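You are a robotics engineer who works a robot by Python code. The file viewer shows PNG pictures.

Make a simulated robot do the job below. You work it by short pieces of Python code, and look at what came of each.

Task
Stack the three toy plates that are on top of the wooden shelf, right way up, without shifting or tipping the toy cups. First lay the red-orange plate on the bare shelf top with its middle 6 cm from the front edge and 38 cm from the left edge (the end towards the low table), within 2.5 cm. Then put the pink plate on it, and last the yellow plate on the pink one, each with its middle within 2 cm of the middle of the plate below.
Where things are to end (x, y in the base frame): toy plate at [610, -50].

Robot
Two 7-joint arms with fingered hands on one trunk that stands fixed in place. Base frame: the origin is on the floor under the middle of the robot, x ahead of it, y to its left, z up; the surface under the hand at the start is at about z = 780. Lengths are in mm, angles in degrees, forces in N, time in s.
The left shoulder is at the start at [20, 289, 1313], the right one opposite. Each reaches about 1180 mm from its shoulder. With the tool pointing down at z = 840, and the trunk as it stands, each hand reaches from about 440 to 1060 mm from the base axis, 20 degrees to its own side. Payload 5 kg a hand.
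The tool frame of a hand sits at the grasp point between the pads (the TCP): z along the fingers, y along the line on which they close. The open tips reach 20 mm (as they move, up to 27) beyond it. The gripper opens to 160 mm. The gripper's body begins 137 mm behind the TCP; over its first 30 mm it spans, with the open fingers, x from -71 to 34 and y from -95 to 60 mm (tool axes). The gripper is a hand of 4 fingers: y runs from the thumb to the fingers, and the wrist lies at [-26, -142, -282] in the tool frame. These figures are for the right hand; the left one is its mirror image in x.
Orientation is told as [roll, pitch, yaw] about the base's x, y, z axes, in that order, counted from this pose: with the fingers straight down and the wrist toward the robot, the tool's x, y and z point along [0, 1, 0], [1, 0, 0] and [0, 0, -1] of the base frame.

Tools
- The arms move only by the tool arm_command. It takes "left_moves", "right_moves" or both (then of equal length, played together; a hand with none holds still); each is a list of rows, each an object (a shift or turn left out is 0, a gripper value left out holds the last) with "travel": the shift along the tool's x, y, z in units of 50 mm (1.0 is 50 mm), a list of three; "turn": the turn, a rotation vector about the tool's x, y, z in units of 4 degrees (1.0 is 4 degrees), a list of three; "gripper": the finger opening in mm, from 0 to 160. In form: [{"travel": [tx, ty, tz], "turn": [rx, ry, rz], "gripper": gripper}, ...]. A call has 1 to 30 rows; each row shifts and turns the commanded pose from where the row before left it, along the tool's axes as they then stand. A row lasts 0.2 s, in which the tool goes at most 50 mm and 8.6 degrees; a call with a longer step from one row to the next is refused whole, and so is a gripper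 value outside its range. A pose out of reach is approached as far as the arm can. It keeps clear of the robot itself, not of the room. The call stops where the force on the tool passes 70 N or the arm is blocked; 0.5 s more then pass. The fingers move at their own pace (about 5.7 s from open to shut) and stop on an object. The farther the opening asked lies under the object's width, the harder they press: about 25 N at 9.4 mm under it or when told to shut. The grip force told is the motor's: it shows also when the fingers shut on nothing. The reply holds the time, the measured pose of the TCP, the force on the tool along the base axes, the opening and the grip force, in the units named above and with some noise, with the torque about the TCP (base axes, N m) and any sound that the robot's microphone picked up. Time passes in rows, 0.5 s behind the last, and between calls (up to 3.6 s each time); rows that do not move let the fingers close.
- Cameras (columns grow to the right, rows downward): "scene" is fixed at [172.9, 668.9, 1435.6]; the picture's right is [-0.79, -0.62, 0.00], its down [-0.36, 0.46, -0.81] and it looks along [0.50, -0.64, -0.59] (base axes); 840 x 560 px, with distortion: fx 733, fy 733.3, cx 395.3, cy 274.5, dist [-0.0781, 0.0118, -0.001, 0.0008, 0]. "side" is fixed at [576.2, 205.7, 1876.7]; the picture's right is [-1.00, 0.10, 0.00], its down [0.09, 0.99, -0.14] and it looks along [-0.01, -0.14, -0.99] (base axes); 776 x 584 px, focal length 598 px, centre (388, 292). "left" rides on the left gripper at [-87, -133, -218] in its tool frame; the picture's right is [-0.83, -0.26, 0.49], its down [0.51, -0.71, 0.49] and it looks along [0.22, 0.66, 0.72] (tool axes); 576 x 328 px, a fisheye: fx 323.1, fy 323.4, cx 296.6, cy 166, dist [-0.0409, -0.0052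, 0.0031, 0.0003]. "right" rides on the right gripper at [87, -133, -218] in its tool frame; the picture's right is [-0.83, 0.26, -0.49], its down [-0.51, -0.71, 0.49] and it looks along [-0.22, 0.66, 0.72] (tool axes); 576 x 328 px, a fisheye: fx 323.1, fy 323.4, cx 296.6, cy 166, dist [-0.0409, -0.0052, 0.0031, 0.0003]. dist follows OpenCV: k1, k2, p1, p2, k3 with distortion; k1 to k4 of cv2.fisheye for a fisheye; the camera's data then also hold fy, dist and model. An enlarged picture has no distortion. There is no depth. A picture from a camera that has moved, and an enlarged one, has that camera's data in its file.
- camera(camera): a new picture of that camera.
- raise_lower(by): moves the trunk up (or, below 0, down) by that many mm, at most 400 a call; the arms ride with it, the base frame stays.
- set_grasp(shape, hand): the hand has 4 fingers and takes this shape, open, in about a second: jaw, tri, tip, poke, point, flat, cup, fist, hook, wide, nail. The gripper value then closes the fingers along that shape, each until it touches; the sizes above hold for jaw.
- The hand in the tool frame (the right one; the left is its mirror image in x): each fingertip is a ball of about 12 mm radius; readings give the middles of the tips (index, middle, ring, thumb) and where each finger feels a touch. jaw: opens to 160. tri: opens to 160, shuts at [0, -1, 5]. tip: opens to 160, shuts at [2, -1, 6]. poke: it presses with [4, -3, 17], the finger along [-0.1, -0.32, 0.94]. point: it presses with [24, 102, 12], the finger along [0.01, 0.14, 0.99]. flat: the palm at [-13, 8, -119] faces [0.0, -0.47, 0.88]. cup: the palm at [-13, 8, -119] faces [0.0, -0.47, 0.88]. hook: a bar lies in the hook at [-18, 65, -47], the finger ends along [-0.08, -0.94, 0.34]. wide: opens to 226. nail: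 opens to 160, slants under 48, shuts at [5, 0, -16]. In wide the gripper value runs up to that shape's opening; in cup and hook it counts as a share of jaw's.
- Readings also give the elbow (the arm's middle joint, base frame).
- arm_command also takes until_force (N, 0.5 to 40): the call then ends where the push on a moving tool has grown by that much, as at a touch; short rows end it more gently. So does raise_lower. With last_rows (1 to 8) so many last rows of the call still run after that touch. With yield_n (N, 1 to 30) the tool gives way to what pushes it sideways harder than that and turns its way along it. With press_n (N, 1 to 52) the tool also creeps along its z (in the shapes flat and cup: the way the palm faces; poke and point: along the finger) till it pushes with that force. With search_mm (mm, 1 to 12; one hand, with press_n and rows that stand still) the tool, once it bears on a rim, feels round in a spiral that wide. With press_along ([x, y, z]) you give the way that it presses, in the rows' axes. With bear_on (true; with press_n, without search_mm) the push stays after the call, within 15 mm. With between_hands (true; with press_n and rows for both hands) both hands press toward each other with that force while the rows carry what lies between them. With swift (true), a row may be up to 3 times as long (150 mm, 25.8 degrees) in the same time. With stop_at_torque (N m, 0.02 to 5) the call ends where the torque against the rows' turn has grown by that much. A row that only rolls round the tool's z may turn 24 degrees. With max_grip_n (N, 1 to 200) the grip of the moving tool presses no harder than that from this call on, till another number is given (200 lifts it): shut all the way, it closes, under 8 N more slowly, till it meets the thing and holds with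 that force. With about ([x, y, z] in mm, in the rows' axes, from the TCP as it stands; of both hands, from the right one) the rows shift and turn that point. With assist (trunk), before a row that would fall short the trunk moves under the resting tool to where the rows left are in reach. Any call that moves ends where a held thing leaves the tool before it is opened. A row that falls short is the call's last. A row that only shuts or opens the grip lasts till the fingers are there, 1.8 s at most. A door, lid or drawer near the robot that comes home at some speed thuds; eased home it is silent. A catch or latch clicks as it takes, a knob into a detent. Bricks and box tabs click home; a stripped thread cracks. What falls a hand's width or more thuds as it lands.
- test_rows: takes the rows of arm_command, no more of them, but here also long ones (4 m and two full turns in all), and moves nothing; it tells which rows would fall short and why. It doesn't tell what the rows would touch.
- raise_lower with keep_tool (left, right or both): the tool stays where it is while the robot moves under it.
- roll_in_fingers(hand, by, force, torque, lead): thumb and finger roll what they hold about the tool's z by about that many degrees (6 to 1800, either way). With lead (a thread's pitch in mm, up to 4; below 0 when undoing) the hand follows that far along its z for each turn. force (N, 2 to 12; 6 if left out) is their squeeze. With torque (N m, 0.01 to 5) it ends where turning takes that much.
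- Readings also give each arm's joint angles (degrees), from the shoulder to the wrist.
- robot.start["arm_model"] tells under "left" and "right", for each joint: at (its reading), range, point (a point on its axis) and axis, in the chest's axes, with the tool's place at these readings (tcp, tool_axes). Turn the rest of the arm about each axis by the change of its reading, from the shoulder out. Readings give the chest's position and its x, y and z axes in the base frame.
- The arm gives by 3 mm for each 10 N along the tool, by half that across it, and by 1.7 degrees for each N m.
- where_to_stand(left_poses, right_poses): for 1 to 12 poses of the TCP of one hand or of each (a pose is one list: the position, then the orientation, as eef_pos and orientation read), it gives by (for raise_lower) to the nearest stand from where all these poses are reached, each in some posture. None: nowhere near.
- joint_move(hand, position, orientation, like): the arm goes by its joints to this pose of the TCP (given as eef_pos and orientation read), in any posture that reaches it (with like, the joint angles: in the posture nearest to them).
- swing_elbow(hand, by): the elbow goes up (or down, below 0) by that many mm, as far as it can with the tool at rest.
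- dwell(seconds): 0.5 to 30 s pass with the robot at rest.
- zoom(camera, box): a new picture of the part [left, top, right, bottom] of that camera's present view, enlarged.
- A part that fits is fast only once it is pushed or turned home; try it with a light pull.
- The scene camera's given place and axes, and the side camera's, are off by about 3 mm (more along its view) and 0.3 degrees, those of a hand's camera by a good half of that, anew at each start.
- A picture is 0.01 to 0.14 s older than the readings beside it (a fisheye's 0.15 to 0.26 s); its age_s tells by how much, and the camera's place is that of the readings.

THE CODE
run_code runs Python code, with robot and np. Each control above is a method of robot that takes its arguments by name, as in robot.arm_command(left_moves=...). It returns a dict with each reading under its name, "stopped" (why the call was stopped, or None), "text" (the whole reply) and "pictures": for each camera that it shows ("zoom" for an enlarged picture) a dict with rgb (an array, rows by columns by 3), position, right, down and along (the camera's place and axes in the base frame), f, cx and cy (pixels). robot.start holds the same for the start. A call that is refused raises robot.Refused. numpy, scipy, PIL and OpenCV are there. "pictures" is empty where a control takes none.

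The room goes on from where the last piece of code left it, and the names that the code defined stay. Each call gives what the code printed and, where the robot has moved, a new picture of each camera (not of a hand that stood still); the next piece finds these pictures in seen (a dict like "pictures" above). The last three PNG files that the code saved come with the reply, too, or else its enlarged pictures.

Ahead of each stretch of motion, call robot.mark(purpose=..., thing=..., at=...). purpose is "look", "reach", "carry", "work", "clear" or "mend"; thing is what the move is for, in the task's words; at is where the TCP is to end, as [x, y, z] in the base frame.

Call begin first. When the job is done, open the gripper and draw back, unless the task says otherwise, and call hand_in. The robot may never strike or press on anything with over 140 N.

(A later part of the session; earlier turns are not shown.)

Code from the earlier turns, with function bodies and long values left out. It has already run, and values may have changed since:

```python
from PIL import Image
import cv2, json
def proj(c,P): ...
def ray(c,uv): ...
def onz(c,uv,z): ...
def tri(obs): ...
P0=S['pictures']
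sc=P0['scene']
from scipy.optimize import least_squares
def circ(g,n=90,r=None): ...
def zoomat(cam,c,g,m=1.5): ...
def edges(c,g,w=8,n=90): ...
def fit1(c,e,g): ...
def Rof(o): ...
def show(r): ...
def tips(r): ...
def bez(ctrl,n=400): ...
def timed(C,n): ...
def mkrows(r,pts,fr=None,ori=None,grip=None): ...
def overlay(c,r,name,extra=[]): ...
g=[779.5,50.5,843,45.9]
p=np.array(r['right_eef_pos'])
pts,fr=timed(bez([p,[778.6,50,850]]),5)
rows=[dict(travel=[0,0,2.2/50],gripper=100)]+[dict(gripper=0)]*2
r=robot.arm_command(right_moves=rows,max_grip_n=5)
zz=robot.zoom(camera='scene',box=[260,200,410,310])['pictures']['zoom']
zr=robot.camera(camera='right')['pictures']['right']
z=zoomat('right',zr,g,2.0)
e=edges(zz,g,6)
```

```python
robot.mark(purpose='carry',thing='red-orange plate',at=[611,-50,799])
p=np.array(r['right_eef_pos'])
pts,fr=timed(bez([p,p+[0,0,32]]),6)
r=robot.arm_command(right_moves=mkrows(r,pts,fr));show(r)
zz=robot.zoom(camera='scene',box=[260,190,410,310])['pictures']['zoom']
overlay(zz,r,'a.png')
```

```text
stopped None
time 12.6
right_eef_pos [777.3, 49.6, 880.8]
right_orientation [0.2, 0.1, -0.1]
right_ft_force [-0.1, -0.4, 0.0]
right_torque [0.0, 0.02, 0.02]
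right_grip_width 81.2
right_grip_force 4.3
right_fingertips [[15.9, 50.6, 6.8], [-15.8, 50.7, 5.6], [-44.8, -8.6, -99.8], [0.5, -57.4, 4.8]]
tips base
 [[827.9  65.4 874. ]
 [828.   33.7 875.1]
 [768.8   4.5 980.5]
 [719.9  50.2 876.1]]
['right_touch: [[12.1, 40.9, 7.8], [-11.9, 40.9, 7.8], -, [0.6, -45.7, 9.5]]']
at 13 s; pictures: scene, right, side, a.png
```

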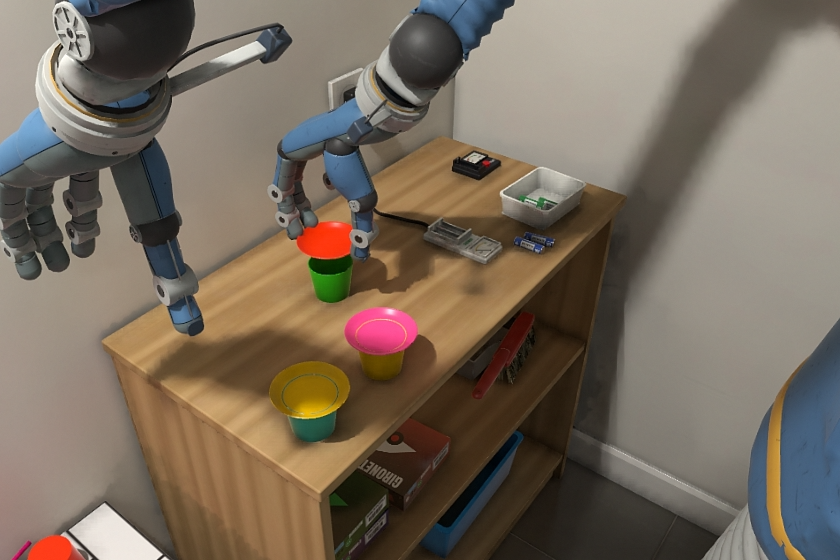

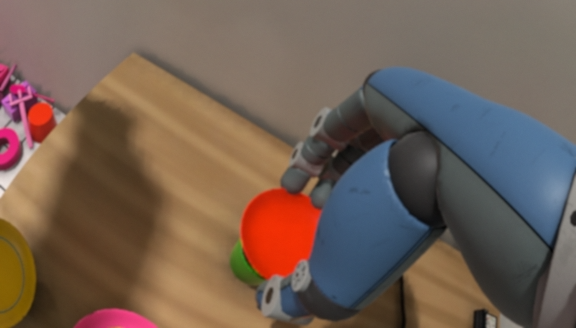

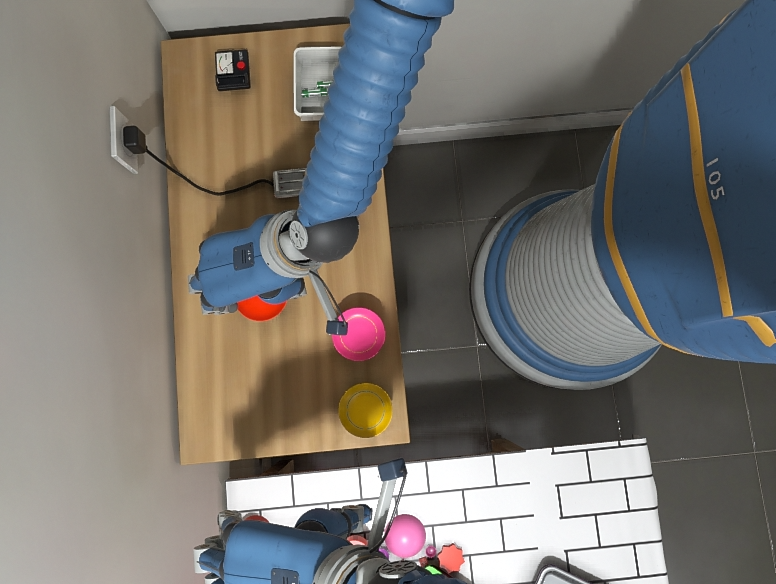

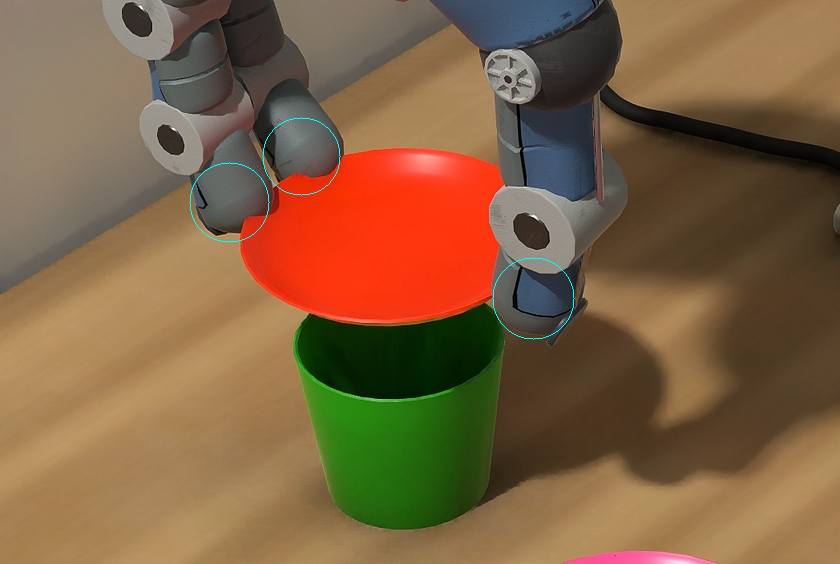

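```python
p=np.array(r['right_eef_pos'])
pts,fr=timed(bez([p,[720,0,895],[611,-50,900],[611,-50,808]]),13)
print(pts)
r=robot.arm_command(right_moves=mkrows(r,pts,fr,[0,0,0]));show(r)
if r['stopped'] is None and r['right_grip_width']>75:
    r=robot.arm_command(right_moves=[dict(travel=[0,0,1.5/50])]*10,until_force=2.0);show(r)
zz=robot.zoom(camera='scene',box=[390,220,540,330])['pictures']['zoom']
overlay(zz,r,'a.png')
```

```text
[[774.7  47.4 881.4]
 [766.9  41.  883.1]
 [754.   31.3 885.5]
 [736.3  19.1 887.7]
 [714.8   5.4 888.7]
 [690.8  -8.7 887.5]
 [665.9 -22.4 882.4]
 [643.  -34.4 872. ]
 [625.4 -43.1 855.9]
 [615.6 -47.9 837.5]
 [611.9 -49.6 821.6]
 [611.1 -50.  811.5]
 [611.  -50.  808. ]]
stopped None
time 16.1
right_eef_pos [611.9, -50.5, 807.7]
right_orientation [-0.3, 0.2, 0.2]
right_ft_force [-0.7, -0.7, -0.6]
right_torque [0.01, -0.04, 0.0]
right_grip_width 81.2
right_grip_force 5.7
right_fingertips [[14.6, 51.9, 6.7], [-15.8, 50.7, 5.6], [-44.8, -8.6, -99.8], [0.9, -56.7, 4.8]]
tips base
 [[663.7 -35.8 800.7]
 [662.6 -66.2 802. ]
 [603.8 -94.8 907.8]
 [555.2 -49.8 803.1]]
['right_touch: [[10.9, 41.3, 8.2], [-12.0, 41.6, 7.3], -, [0.2, -45.3, 8.9]]']
stopped stopped in row 8 (right hand): the force on the tool changed by as much as was asked; the commanded pose now lies on the row's line, as far along as the tool got
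time 18.2
right_eef_pos [612.9, -50.0, 801.4]
right_orientation [-0.3, 0.2, 0.2]
right_ft_force [-0.5, -0.4, 0.2]
right_torque [0.04, 0.0, 0.01]
right_grip_width 80.1
right_grip_force 4.5
right_fingertips [[14.6, 51.9, 6.7], [-15.2, 50.3, 5.9], [-44.8, -8.6, -99.8], [0.5, -57.4, 5.6]]
tips base
 [[664.7 -35.3 794.4]
 [663.2 -65.1 795.4]
 [604.8 -94.3 901.5]
 [555.5 -49.7 796. ]]
['right_touch: [[12.1, 42.1, 10.4], [-11.3, 42.4, 7.9], -, [-1.3, -46.5, 7.7]]']
at 18 s; pictures: scene, right, side, a.png
```

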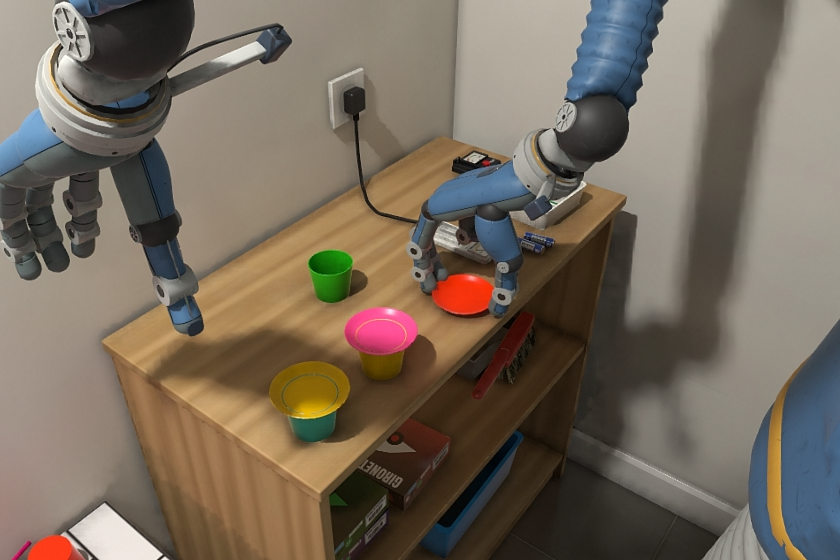

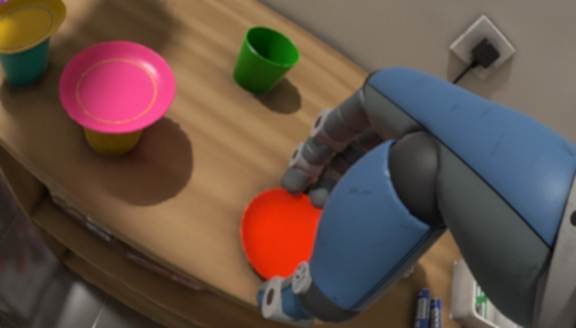

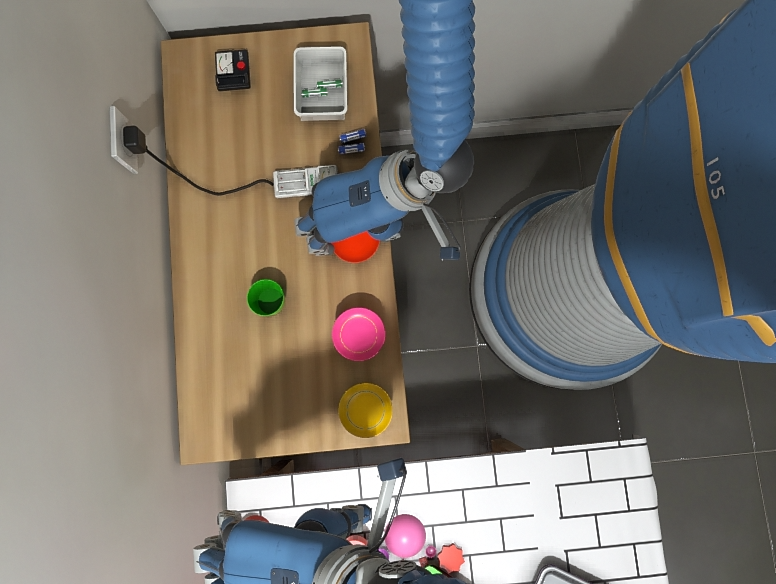

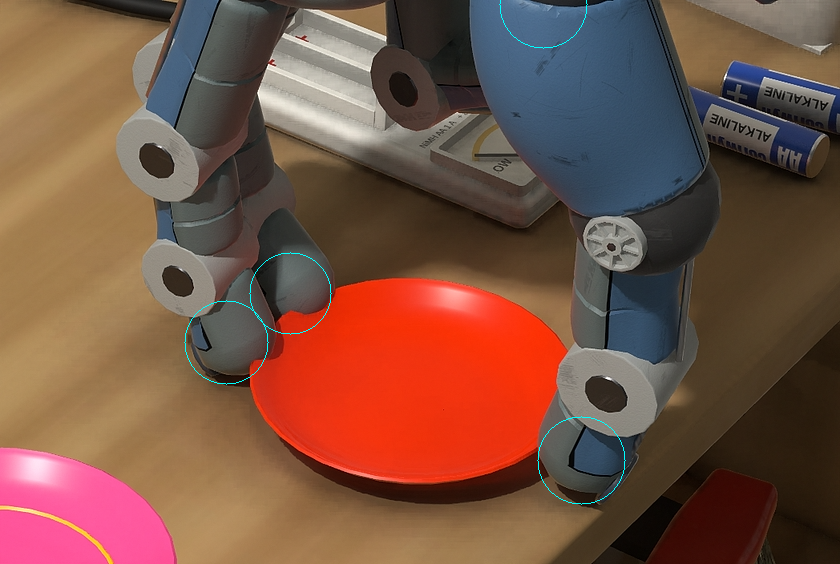

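```python
robot.mark(purpose='clear',thing='red-orange plate',at=[612,-50,801])
r=robot.arm_command(right_moves=[dict(gripper=106)]);show(r)
robot.mark(purpose='reach',thing='pink plate',at=[620,130.3,851])
p=np.array(r['right_eef_pos'])
pts,fr=timed(bez([p,p+[0,0,115],[620,120,925],[620,130.3,875]]),12)
if r['right_grip_width']>98:
    r=robot.arm_command(right_moves=mkrows(r,pts,fr,[0,0,0]));show(r)
zr=robot.camera(camera='right')['pictures']['right']
g=[619.5,130.3,843,45.9]
z=zoomat('right',zr,g,2.0);overlay(z,r,'b.png',[g])
e=edges(z,g,4);print('pink',fit1(z,e,g)[0])
gr=[612,-53,792,45.9]
z=zoomat('scene',sc,gr,2.0);e=edges(z,gr,8);f=fit1(z,e,gr);print('red',f[0],f[1].sum());overlay(z,r,'a.png')
```

```text
stopped None
time 19.6
right_eef_pos [612.4, -50.4, 801.5]
right_orientation [-0.3, 0.2, 0.2]
right_ft_force [0.2, 0.6, -0.3]
right_torque [0.06, 0.02, -0.03]
right_grip_width 107.2
right_grip_force 0.1
right_fingertips [[14.6, 64.9, 7.0], [-16.4, 65.8, 6.1], [-45.3, -11.0, -87.2], [-0.8, -66.7, 4.7]]
tips base
 [[677.2 -35.6 794.2]
 [678.2 -66.6 795.3]
 [601.9 -95.3 889. ]
 [545.7 -51.5 797. ]]
['left_mean force: [-0.04, 0.15, 0.08]', 'right_mean force: [-0.14, -0.24, 0.1]']
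stopped None
time 22.7
right_eef_pos [619.0, 130.3, 876.4]
right_orientation [0.0, -0.4, -0.2]
right_ft_force [0.4, 0.7, -0.5]
right_torque [-0.02, -0.03, 0.03]
right_grip_width 107.1
right_grip_force 0.1
right_fingertips [[14.6, 64.9, 7.0], [-14.1, 64.8, 5.6], [-45.3, -11.0, -87.2], [0.4, -67.3, 5.2]]
tips base
 [[684.  144.7 869.9]
 [683.8 116.  871.3]
 [607.2  85.  963.5]
 [551.7 130.9 870.7]]
[]
pink [618.7 131.5  45.7]
red [612.9 -54.2  46.2] 62
at 23 s; pictures: scene, right, side, b.png, a.png
```

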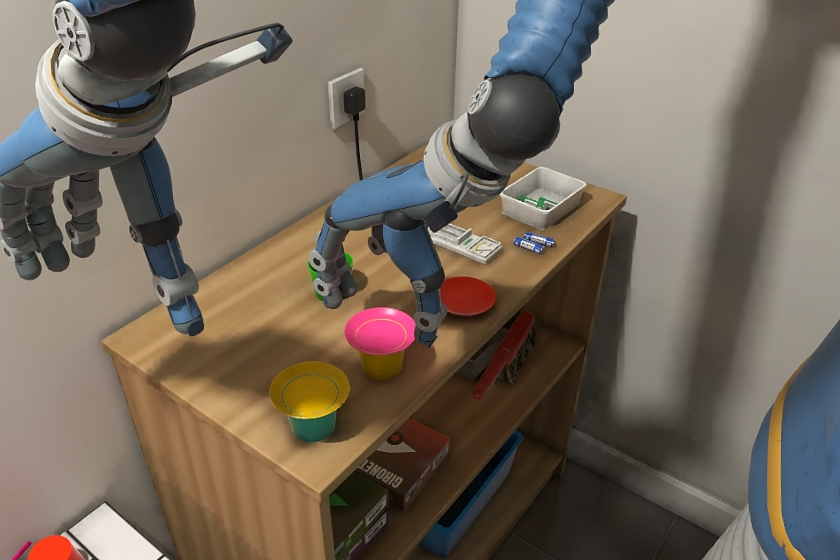

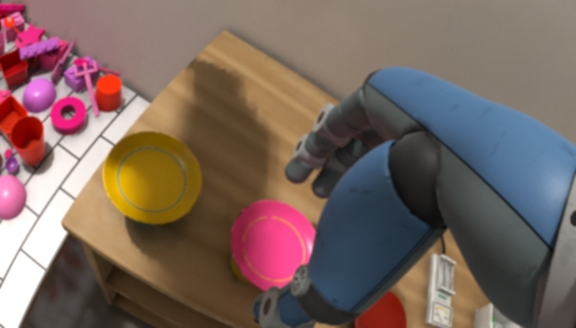

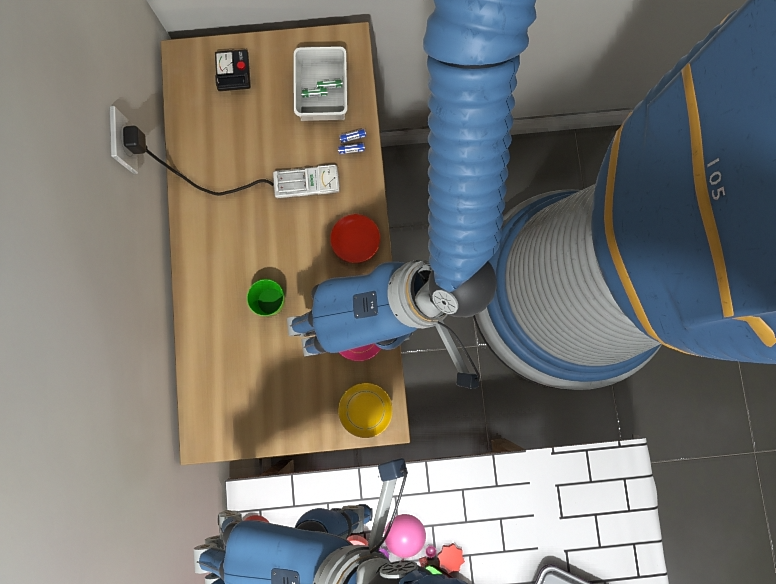

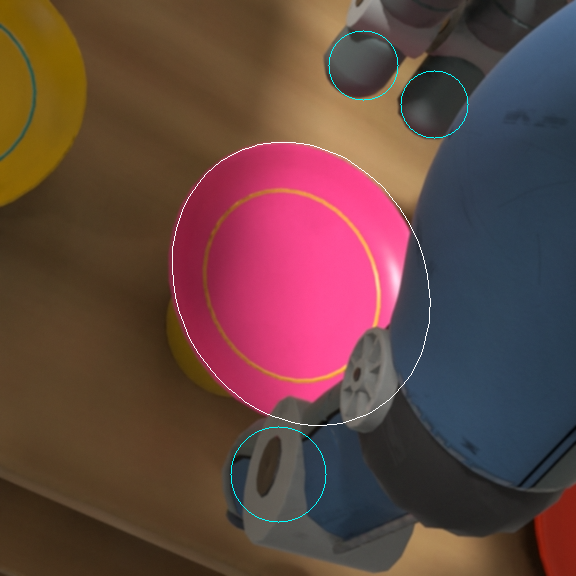

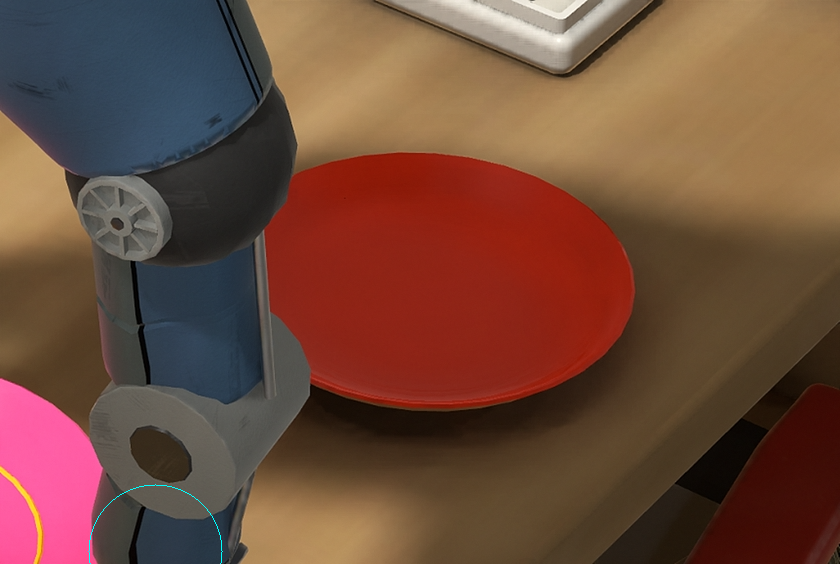

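```python
def locate(gr,w=8):
    # both fixed cameras, with the offsets seen at the start taken out
    off=dict(scene=np.array([0.2,-2.9]),side=np.array([0.9,1.1]));E={}
    for cam in off:
        z=zoomat(cam,P0[cam],gr,1.6);e=edges(z,gr,w);E[cam]=(z,e[fit1(z,e,gr)[1]])
    def res(p):
        return np.concatenate([np.linalg.norm(onz(z,e,p[2])[:,:2]-off[c]-p[:2],axis=1)-45.9 for c,(z,e) in E.items()])
    return least_squares(res,gr[:3],loss='cauchy',f_scale=.4).x
red=locate([612,-51,792,45.9]);print('red',red)
p=np.array(r['right_eef_pos'])
pts,fr=timed(bez([p,[620.3,130.5,850.3]]),4)
rows=mkrows(r,pts,fr,[0,0,0],[None,None,101,101])
r=robot.arm_command(right_moves=rows);show(r)
dz=r['right_eef_pos'][2]-850.5
rows=([dict(travel=[0,0,dz/50])] if abs(dz)>1.5 else [])+[dict(gripper=0)]*2
r=robot.arm_command(right_moves=rows,max_grip_n=5);show(r)
zz=robot.zoom(camera='scene',box=[300,270,470,395])['pictures']['zoom']
overlay(zz,r,'a.png')
```

```text
red [612.1 -50.8 792.6]
stopped None
time 23.9
right_eef_pos [622.1, 130.5, 850.2]
right_orientation [-0.1, 0.1, 0.3]
right_ft_force [-0.5, 0.1, 0.6]
right_torque [-0.01, -0.02, -0.01]
right_grip_width 100.9
right_grip_force 0.0
right_fingertips [[14.9, 62.7, 7.4], [-15.8, 63.4, 6.1], [-45.3, -11.0, -87.2], [-0.1, -63.6, 4.9]]
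tips base
 [[684.7 145.7 842.7]
 [685.6 115.  844. ]
 [611.5  85.3 937.5]
 [558.5 130.1 845.4]]
[]
stopped None
time 26.0
right_eef_pos [621.6, 130.4, 850.1]
right_orientation [-0.1, 0.0, 0.3]
right_ft_force [-0.6, 0.3, 0.6]
right_torque [-0.01, 0.04, -0.01]
right_grip_width 82.2
right_grip_force 4.8
right_fingertips [[15.8, 52.3, 5.5], [-14.9, 52.4, 6.2], [-45.3, -9.5, -99.0], [0.1, -54.9, 4.5]]
tips base
 [[673.8 146.5 844.6]
 [674.1 115.8 843.9]
 [612.3  85.2 949.2]
 [566.7 130.2 845.6]]
['left_mean force: [-0.06, -0.09, -0.06]', 'right_mean force: [0.18, 0.19, 0.57]', 'right_touch: [[12.5, 42.0, 6.4], [-11.1, 41.8, 6.6], -, [-0.4, -44.8, 7.9]]']
at 26 s; pictures: scene, right, side, a.png
```

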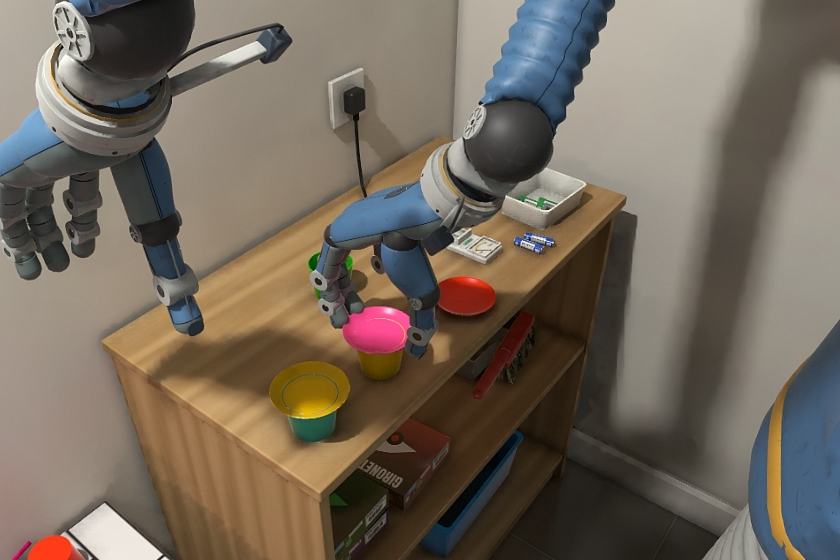

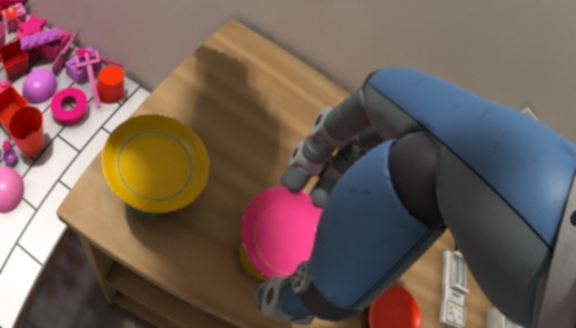

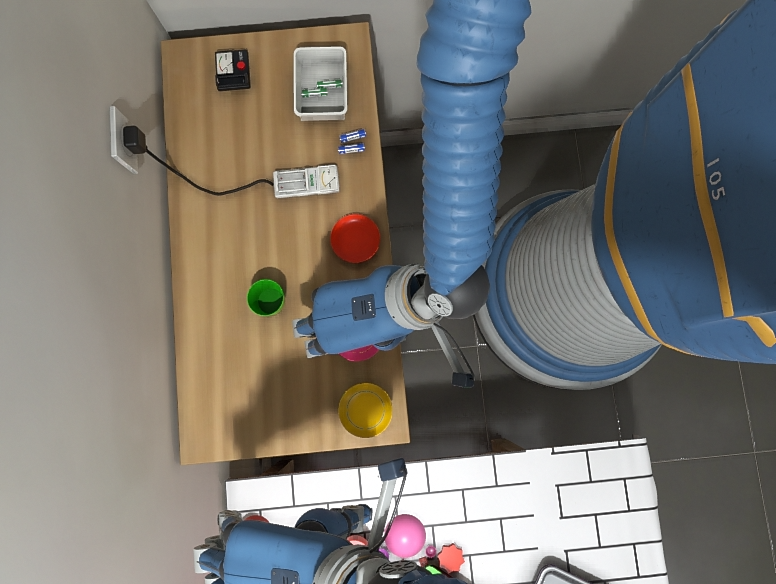

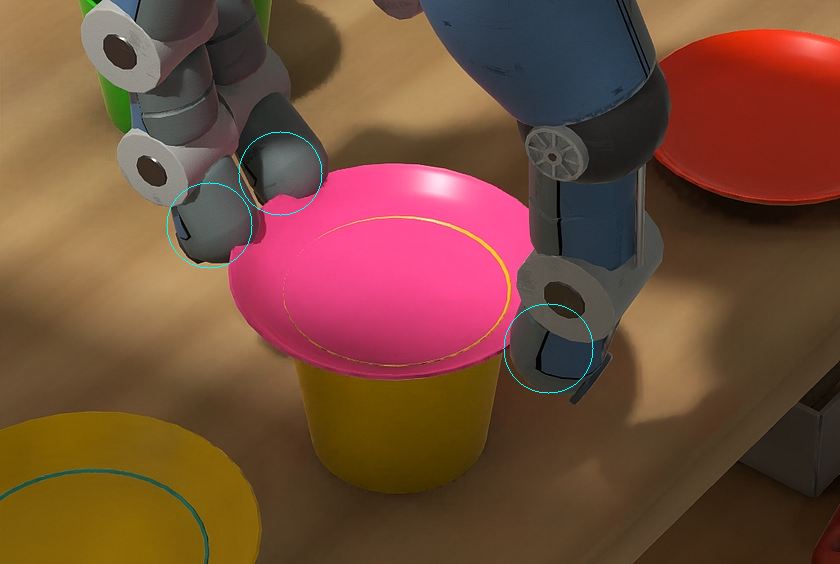

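```python
robot.mark(purpose='carry',thing='pink plate',at=[612.3,-50.8,804])
def carry_path(p,q,up=16,top=55,n=14):
    a=p+[0,0,up]
    C=np.vstack([bez([p,a],30)[:-1],bez([a,p+[0,0,top+15],[q[0],q[1],p[2]+top+10],q])])
    return timed(C,n)
p=np.array(r['right_eef_pos'])
pts,fr=carry_path(p,np.array([612.3,-50.8,818]),n=16);print(pts)
r=robot.arm_command(right_moves=mkrows(r,pts,fr,[0,0,0]));show(r)
zz=robot.zoom(camera='scene',box=[390,220,540,330])['pictures']['zoom']
overlay(zz,r,'a.png')
p=np.array(r['right_eef_pos'])
print('held',locate([p[0],p[1],p[2]-7,45.9],5))
```

```text
[[621.6 130.4 852.6]
 [621.6 130.4 859.8]
 [621.6 129.7 871.6]
 [621.1 121.3 884.7]
 [620.3 104.6 894.2]
 [619.2  83.2 899.2]
 [618.   59.3 900.4]
 [616.7  34.6 897.9]
 [615.4  10.5 891.6]
 [614.3 -11.2 881.7]
 [613.4 -28.9 868.6]
 [612.8 -41.  853.6]
 [612.5 -47.6 839.2]
 [612.3 -50.2 827.7]
 [612.3 -50.8 820.5]
 [612.3 -50.8 818. ]]
stopped None
time 29.7
right_eef_pos [611.0, -49.9, 816.3]
right_orientation [0.1, 0.4, 0.0]
right_ft_force [-0.9, 0.2, 0.3]
right_torque [-0.01, 0.02, -0.03]
right_grip_width 81.3
right_grip_force 4.9
right_fingertips [[15.2, 52.0, 5.6], [-14.9, 52.4, 6.2], [-44.8, -8.2, -101.1], [-0.4, -55.6, 4.2]]
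tips base
 [[663.  -34.7 810.4]
 [663.4 -64.8 809.7]
 [603.5 -94.9 917.4]
 [555.4 -50.3 812.5]]
['right_touch: [[11.2, 42.4, 6.6], [-11.2, 43.2, 6.8], -, [-0.3, -44.5, 7.8]]']
held [611.3 -50.6 810.2]
at 30 s; pictures: scene, right, side, a.png
```

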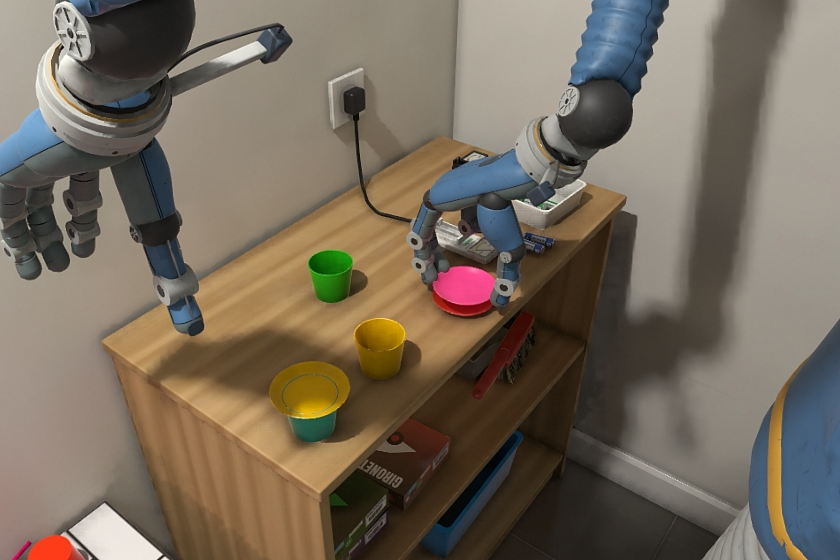

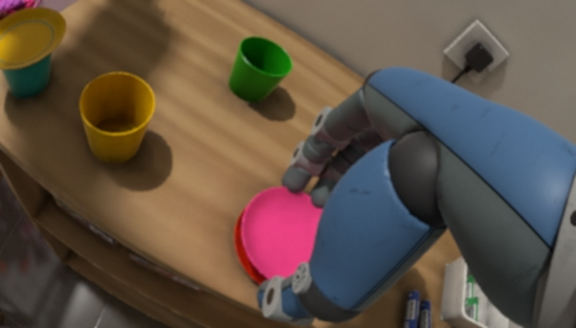

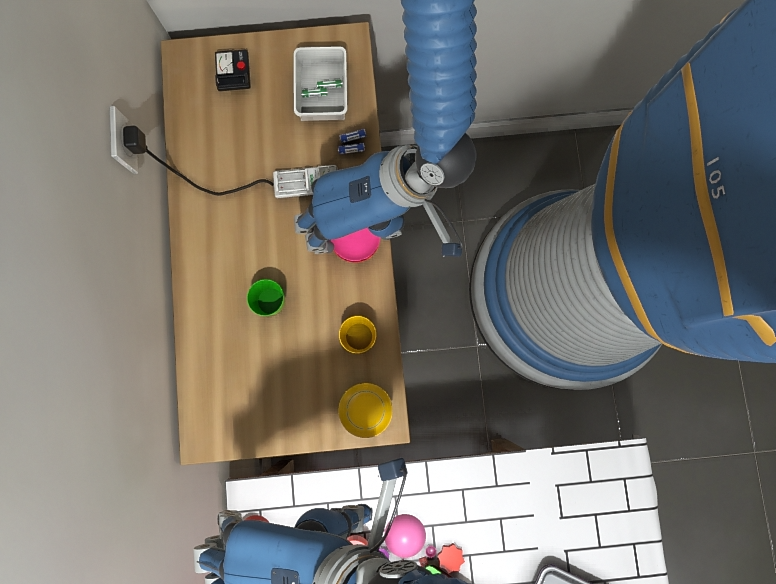

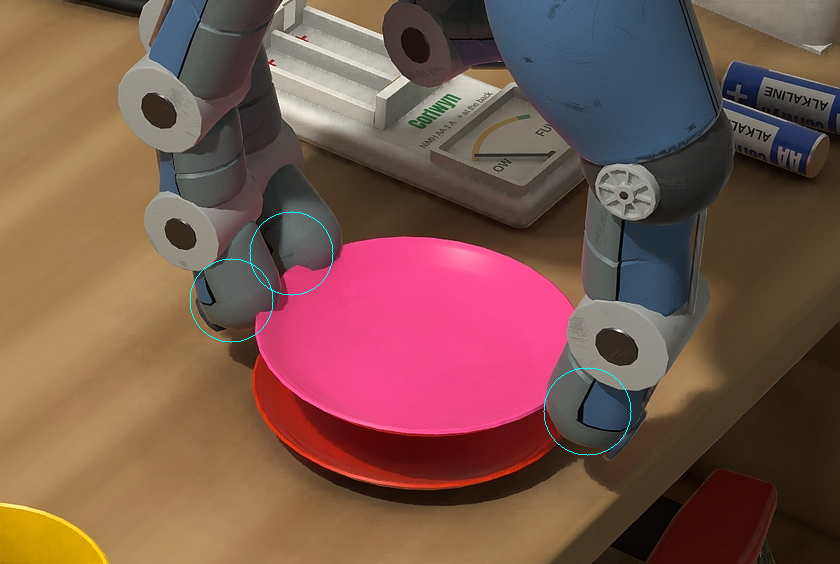

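```python
r=robot.arm_command(right_moves=[dict(travel=[0,0.1/50,1.5/50])]*11,until_force=2.0);show(r)
zz=robot.zoom(camera='scene',box=[390,220,540,330])['pictures']['zoom']
overlay(zz,r,'a.png')
p=np.array(r['right_eef_pos'])
print('held',locate([p[0],p[1],p[2]-6.5,45.9],3))
pts,fr=timed(bez([p,p+[0,0,135],[620,215,935],[620,260.3,875]]),14);print(pts)
print(robot.test_rows(right_moves=mkrows(r,np.vstack([pts,[620,260.3,850]]),np.r_[fr,1],[0,0,0]))['text'])
```

```text
stopped None
time 32.2
right_eef_pos [612.4, -50.8, 801.3]
right_orientation [0.1, 0.4, -0.1]
right_ft_force [0.5, 0.0, 1.3]
right_torque [-0.02, -0.03, 0.02]
right_grip_width 81.2
right_grip_force 4.9
right_fingertips [[15.2, 52.0, 5.6], [-14.9, 52.4, 6.2], [-44.8, -8.2, -101.1], [-0.4, -55.6, 4.2]]
tips base
 [[664.4 -35.7 795.4]
 [664.7 -65.8 794.7]
 [604.8 -95.8 902.4]
 [556.8 -51.1 797.5]]
['right_touch: [[10.4, 42.3, 6.9], [-12.9, 43.9, 8.5], -, [-0.3, -44.7, 7.8]]']
held [612.7 -50.8 792.5]
[[612.4 -50.7 806. ]
 [612.5 -49.  819.8]
 [612.7 -41.8 841. ]
 [613.1 -24.4 865. ]
 [613.9   4.2 886.1]
 [614.9  40.8 901.4]
 [616.   81.7 910.4]
 [617.1 123.4 913.8]
 [618.1 163.1 912.2]
 [618.9 198.3 906.5]
 [619.5 226.7 897.8]
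 [619.9 246.6 887.5]
 [620.  257.3 878.6]
 [620.  260.3 875. ]]
every row is in reach
right fingertips at the last pose, as now bent (base frame): [[672.0, 275.0, 844.0], [672.0, 245.0, 844.0], [611.0, 215.0, 950.0], [564.0, 260.0, 845.0]]
at 32 s; pictures: scene, right, side, a.png
```

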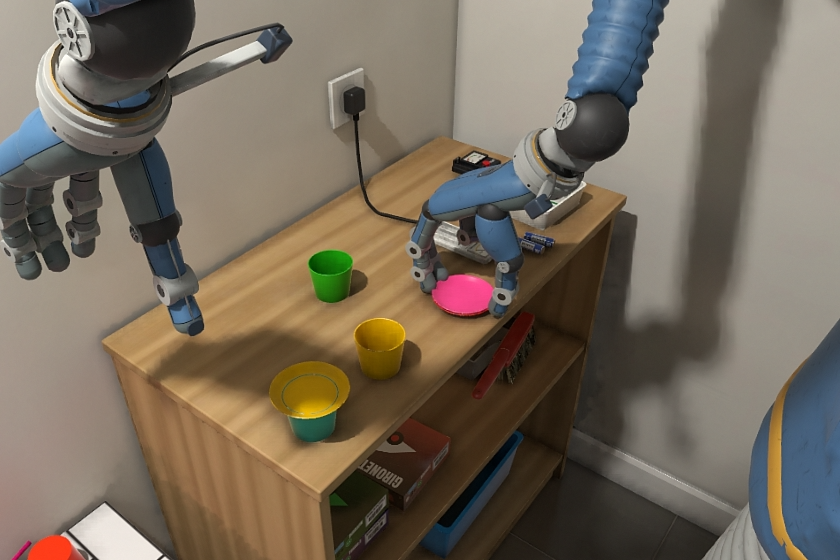

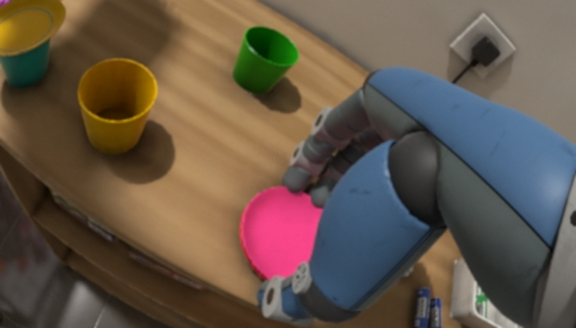

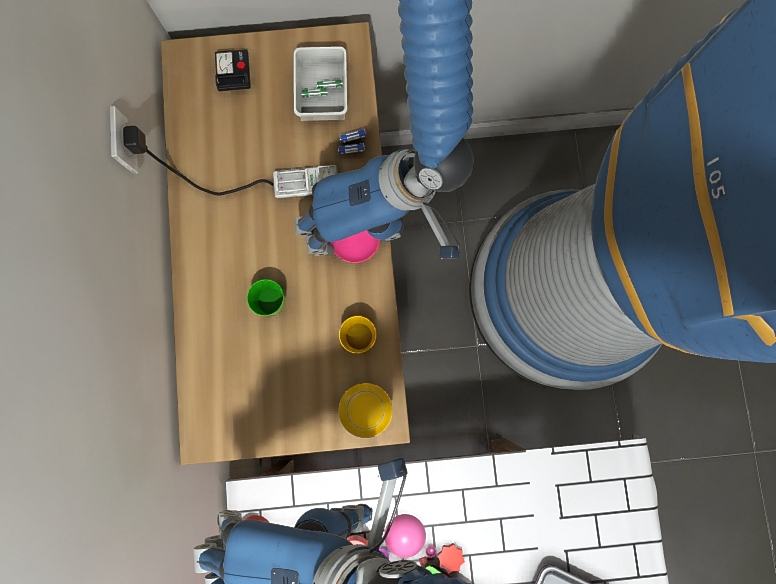

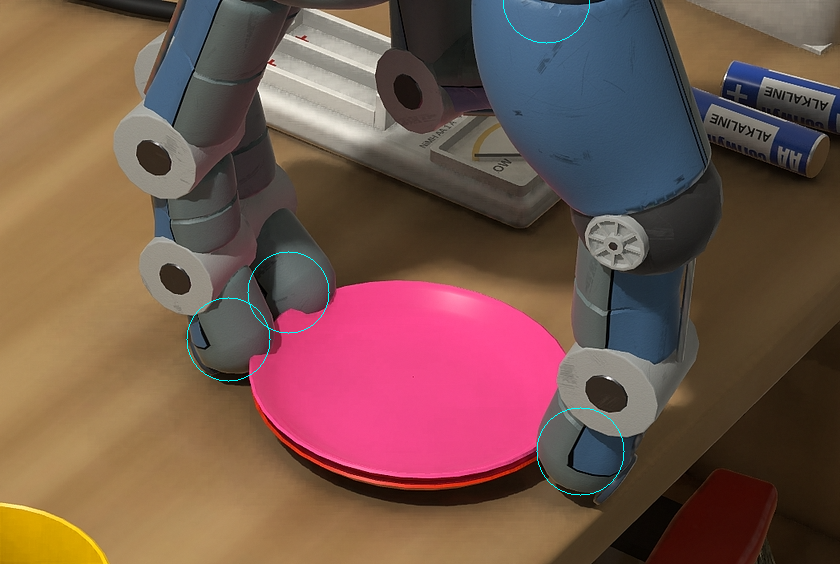

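```python
robot.mark(purpose='clear',thing='pink plate',at=[612,-51,801])
r=robot.arm_command(right_moves=[dict(gripper=106)]);show(r)
robot.mark(purpose='reach',thing='yellow plate',at=[619.5,260.3,850.5])
p=np.array(r['right_eef_pos'])
pts,fr=timed(bez([p,p+[0,0,130],[619.5,225,925],[619.5,260.3,875]]),14)
if r['right_grip_width']>98:
    r=robot.arm_command(right_moves=mkrows(r,pts,fr,[0,0,0]));show(r)
zr=robot.camera(camera='right')['pictures']['right']
g=[619.3,260.3,843,45.9]
z=zoomat('right',zr,g,2.0);overlay(z,r,'b.png',[g])
e=edges(z,g,4);print('yel',fit1(z,e,g)[0])
```

```text
stopped None
time 33.9
right_eef_pos [612.6, -50.4, 801.3]
right_orientation [0.2, 0.3, 0.0]
right_ft_force [-0.3, -1.1, 0.5]
right_torque [-0.01, -0.08, 0.06]
right_grip_width 106.1
right_grip_force 0.1
right_fingertips [[15.0, 65.3, 6.1], [-15.0, 68.7, 6.1], [-45.2, -11.2, -86.9], [0.0, -66.7, 3.9]]
tips base
 [[677.9 -35.4 794.9]
 [681.3 -65.4 794.8]
 [601.9 -95.9 888.1]
 [545.9 -50.4 797.7]]
['left_mean force: [-0.09, 0.1, -0.06]', 'right_mean force: [-0.11, 0.01, 0.77]', 'right_touch: [-, [-23.3, 68.7, 21.3], -, -]']
stopped None
time 37.4
right_eef_pos [621.0, 258.7, 873.7]
right_orientation [-0.1, 0.1, 0.0]
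right_ft_force [0.2, -0.2, 0.6]
right_torque [0.05, -0.09, -0.03]
right_grip_width 105.0
right_grip_force 0.0
right_fingertips [[15.0, 65.3, 6.1], [-15.5, 64.9, 5.7], [-45.2, -11.2, -86.9], [0.0, -66.7, 3.9]]
tips base
 [[686.3 273.7 867.5]
 [685.9 243.2 867.9]
 [610.  213.7 960.7]
 [554.3 258.7 869.9]]
[]
yel [618.8 260.5  46.1]
at 37 s; pictures: scene, right, side, b.png
```

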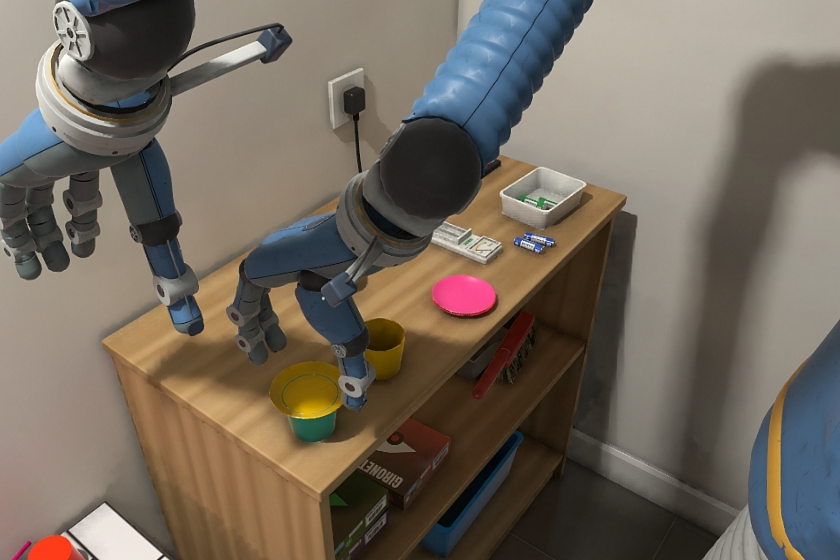

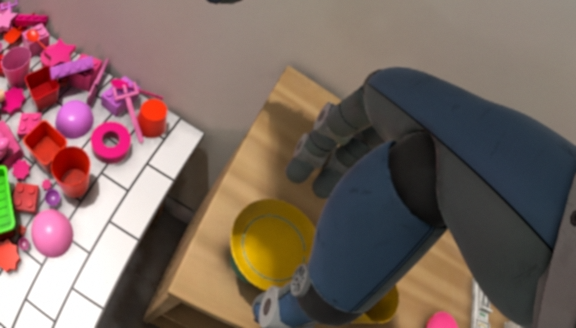

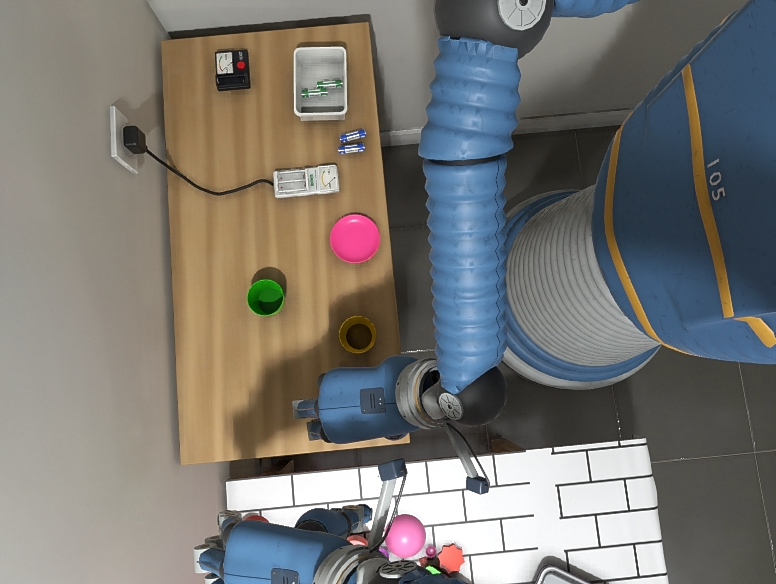

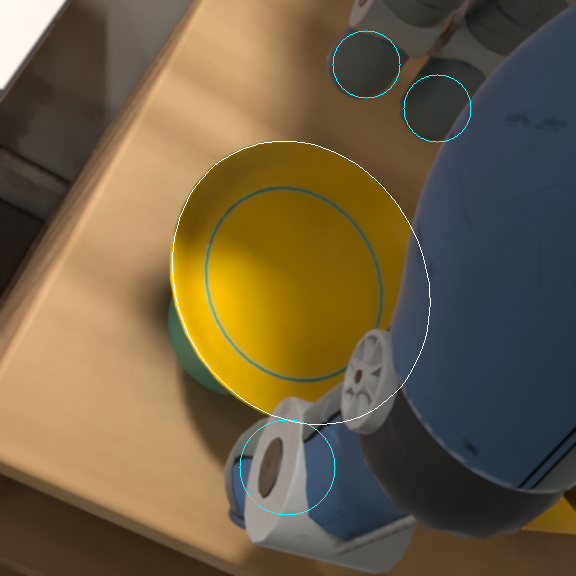

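```python
pink=locate([612.5,-51,795,45.9],4);print('pink',pink)
p=np.array(r['right_eef_pos'])
pts,fr=timed(bez([p,[619.6,260.2,850.5]]),4)
r=robot.arm_command(right_moves=mkrows(r,pts,fr,None,[None,None,101,101]));show(r)
d=np.array([619.6,260.2,850.5])-r['right_eef_pos']
rows=([dict(travel=(Rof(r['right_orientation']).T@d/50).tolist())] if np.abs(d).max()>1.8 else [])+[dict(gripper=0)]*2
r=robot.arm_command(right_moves=rows,max_grip_n=5);show(r)
zz=robot.zoom(camera='scene',box=[220,325,400,455])['pictures']['zoom']
overlay(zz,r,'a.png')
```

```text
pink [612.4 -49.5 795.8]
stopped None
time 38.7
right_eef_pos [618.6, 261.5, 850.4]
right_orientation [-0.1, 0.0, 0.0]
right_ft_force [0.2, -0.3, -0.5]
right_torque [0.0, 0.02, 0.0]
right_grip_width 100.6
right_grip_force 0.1
right_fingertips [[15.4, 63.2, 5.8], [-15.5, 63.1, 5.6], [-45.6, -10.7, -86.8], [-0.4, -63.1, 4.1]]
tips base
 [[681.8 276.9 844.6]
 [681.7 246.  844.8]
 [607.9 216.1 937.3]
 [555.5 261.1 846.3]]
[]
stopped None
time 40.6
right_eef_pos [618.7, 261.5, 850.9]
right_orientation [-0.1, 0.0, -0.1]
right_ft_force [-0.1, 0.7, 0.7]
right_torque [0.0, 0.03, -0.02]
right_grip_width 81.0
right_grip_force 5.1
right_fingertips [[16.6, 51.1, 6.2], [-16.0, 53.6, 7.2], [-44.6, -10.3, -98.1], [-0.2, -55.3, 4.5]]
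tips base
 [[669.8 278.  844.7]
 [672.3 245.4 843.7]
 [608.3 217.1 949.1]
 [563.4 261.4 846.4]]
['left_mean force: [0.0, 0.0, 0.16]', 'right_mean force: [-0.07, 0.31, 0.42]', 'right_touch: [[12.0, 41.6, 8.1], [-12.0, 43.1, 7.5], -, [-1.1, -43.9, 9.3]]']
at 41 s; pictures: scene, right, side, a.png
```

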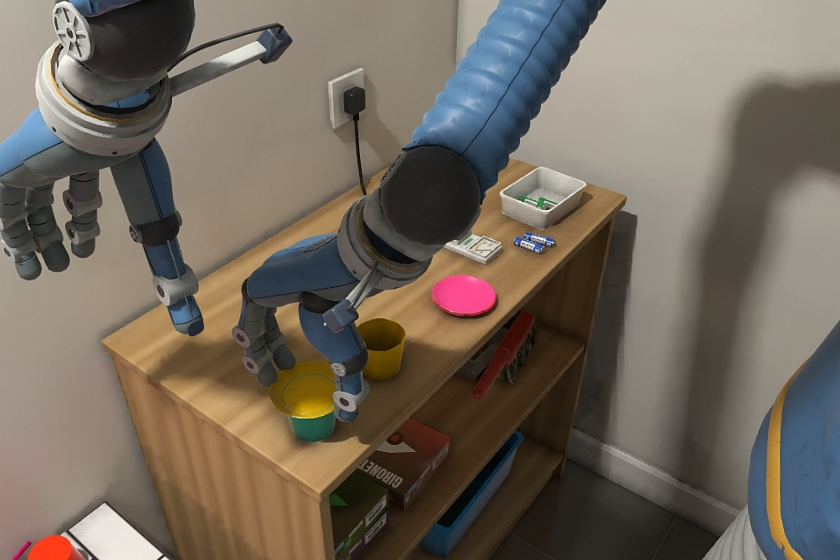

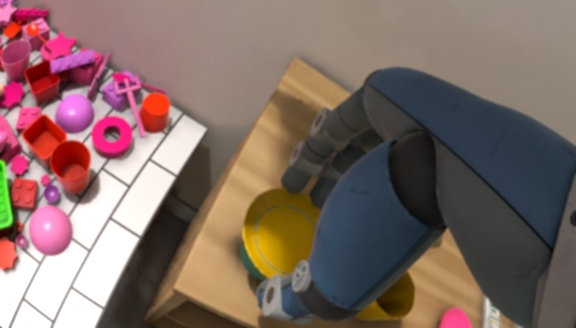

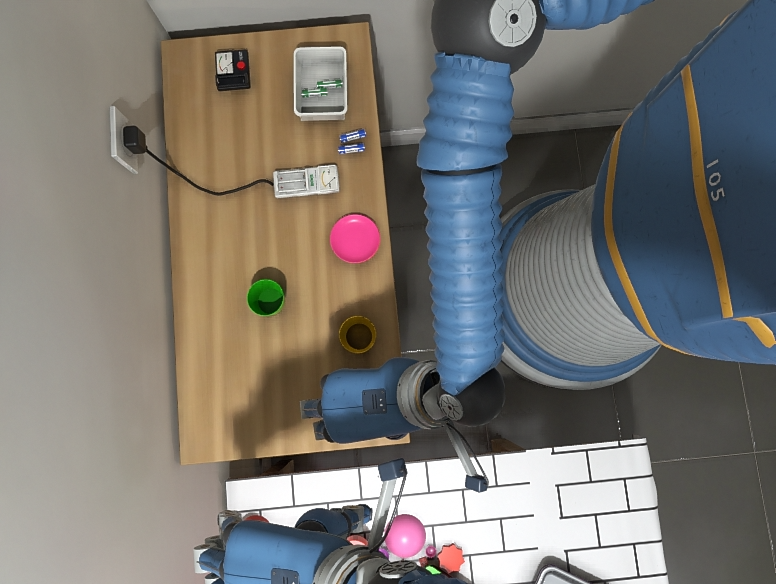

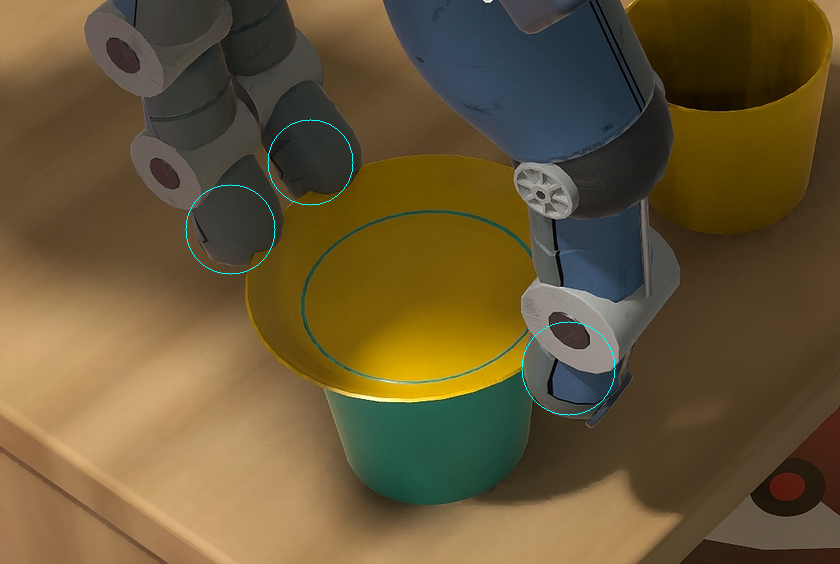

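```python
robot.mark(purpose='carry',thing='yellow plate',at=[612.3,-49.7,806])
p=np.array(r['right_eef_pos'])
pts,fr=carry_path(p,np.array([612.3,-49.7,820]),up=18,top=62,n=19);print(pts)
m=(pts[:,1]>45)&(pts[:,1]<215);assert pts[m,2].min()>885
r=robot.arm_command(right_moves=mkrows(r,pts,fr,[0,0,0]));show(r)
zz=robot.zoom(camera='scene',box=[390,220,540,330])['pictures']['zoom']
overlay(zz,r,'a.png')
p=np.array(r['right_eef_pos'])
held=locate([p[0],p[1],p[2]-8,45.9],4);print('held',held)
```

```text
[[618.7 261.5 853.5]
 [618.7 261.5 861.2]
 [618.7 260.8 873.7]
 [618.5 250.1 886.7]
 [618.1 231.  895.7]
 [617.6 207.1 901.8]
 [617.  179.8 905.4]
 [616.4 150.2 906.8]
 [615.8 119.4 906.1]
 [615.1  88.2 903.3]
 [614.5  57.7 898.2]
 [613.9  29.1 890.9]
 [613.4   3.3 881.4]
 [612.9 -18.4 869.6]
 [612.6 -34.6 856. ]
 [612.4 -44.5 842. ]
 [612.3 -48.6 830.2]
 [612.3 -49.6 822.6]
 [612.3 -49.7 820. ]]
stopped None
time 44.9
right_eef_pos [611.0, -51.0, 819.5]
right_orientation [-0.1, 0.0, -0.1]
right_ft_force [-0.5, -0.2, -1.3]
right_torque [0.03, -0.03, -0.01]
right_grip_width 80.6
right_grip_force 5.0
right_fingertips [[15.2, 50.7, 6.4], [-16.0, 53.6, 7.2], [-44.8, -7.8, -100.0], [-0.4, -56.1, 5.1]]
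tips base
 [[661.7 -35.9 813.1]
 [664.6 -67.1 812.3]
 [603.1 -95.6 919.6]
 [554.9 -51.3 814.4]]
['right_touch: [[11.5, 42.2, 9.6], [-12.6, 42.5, 10.0], -, [-1.8, -45.1, 8.8]]']
held [612.7 -51.  811.7]
at 45 s; pictures: scene, right, side, a.png
```

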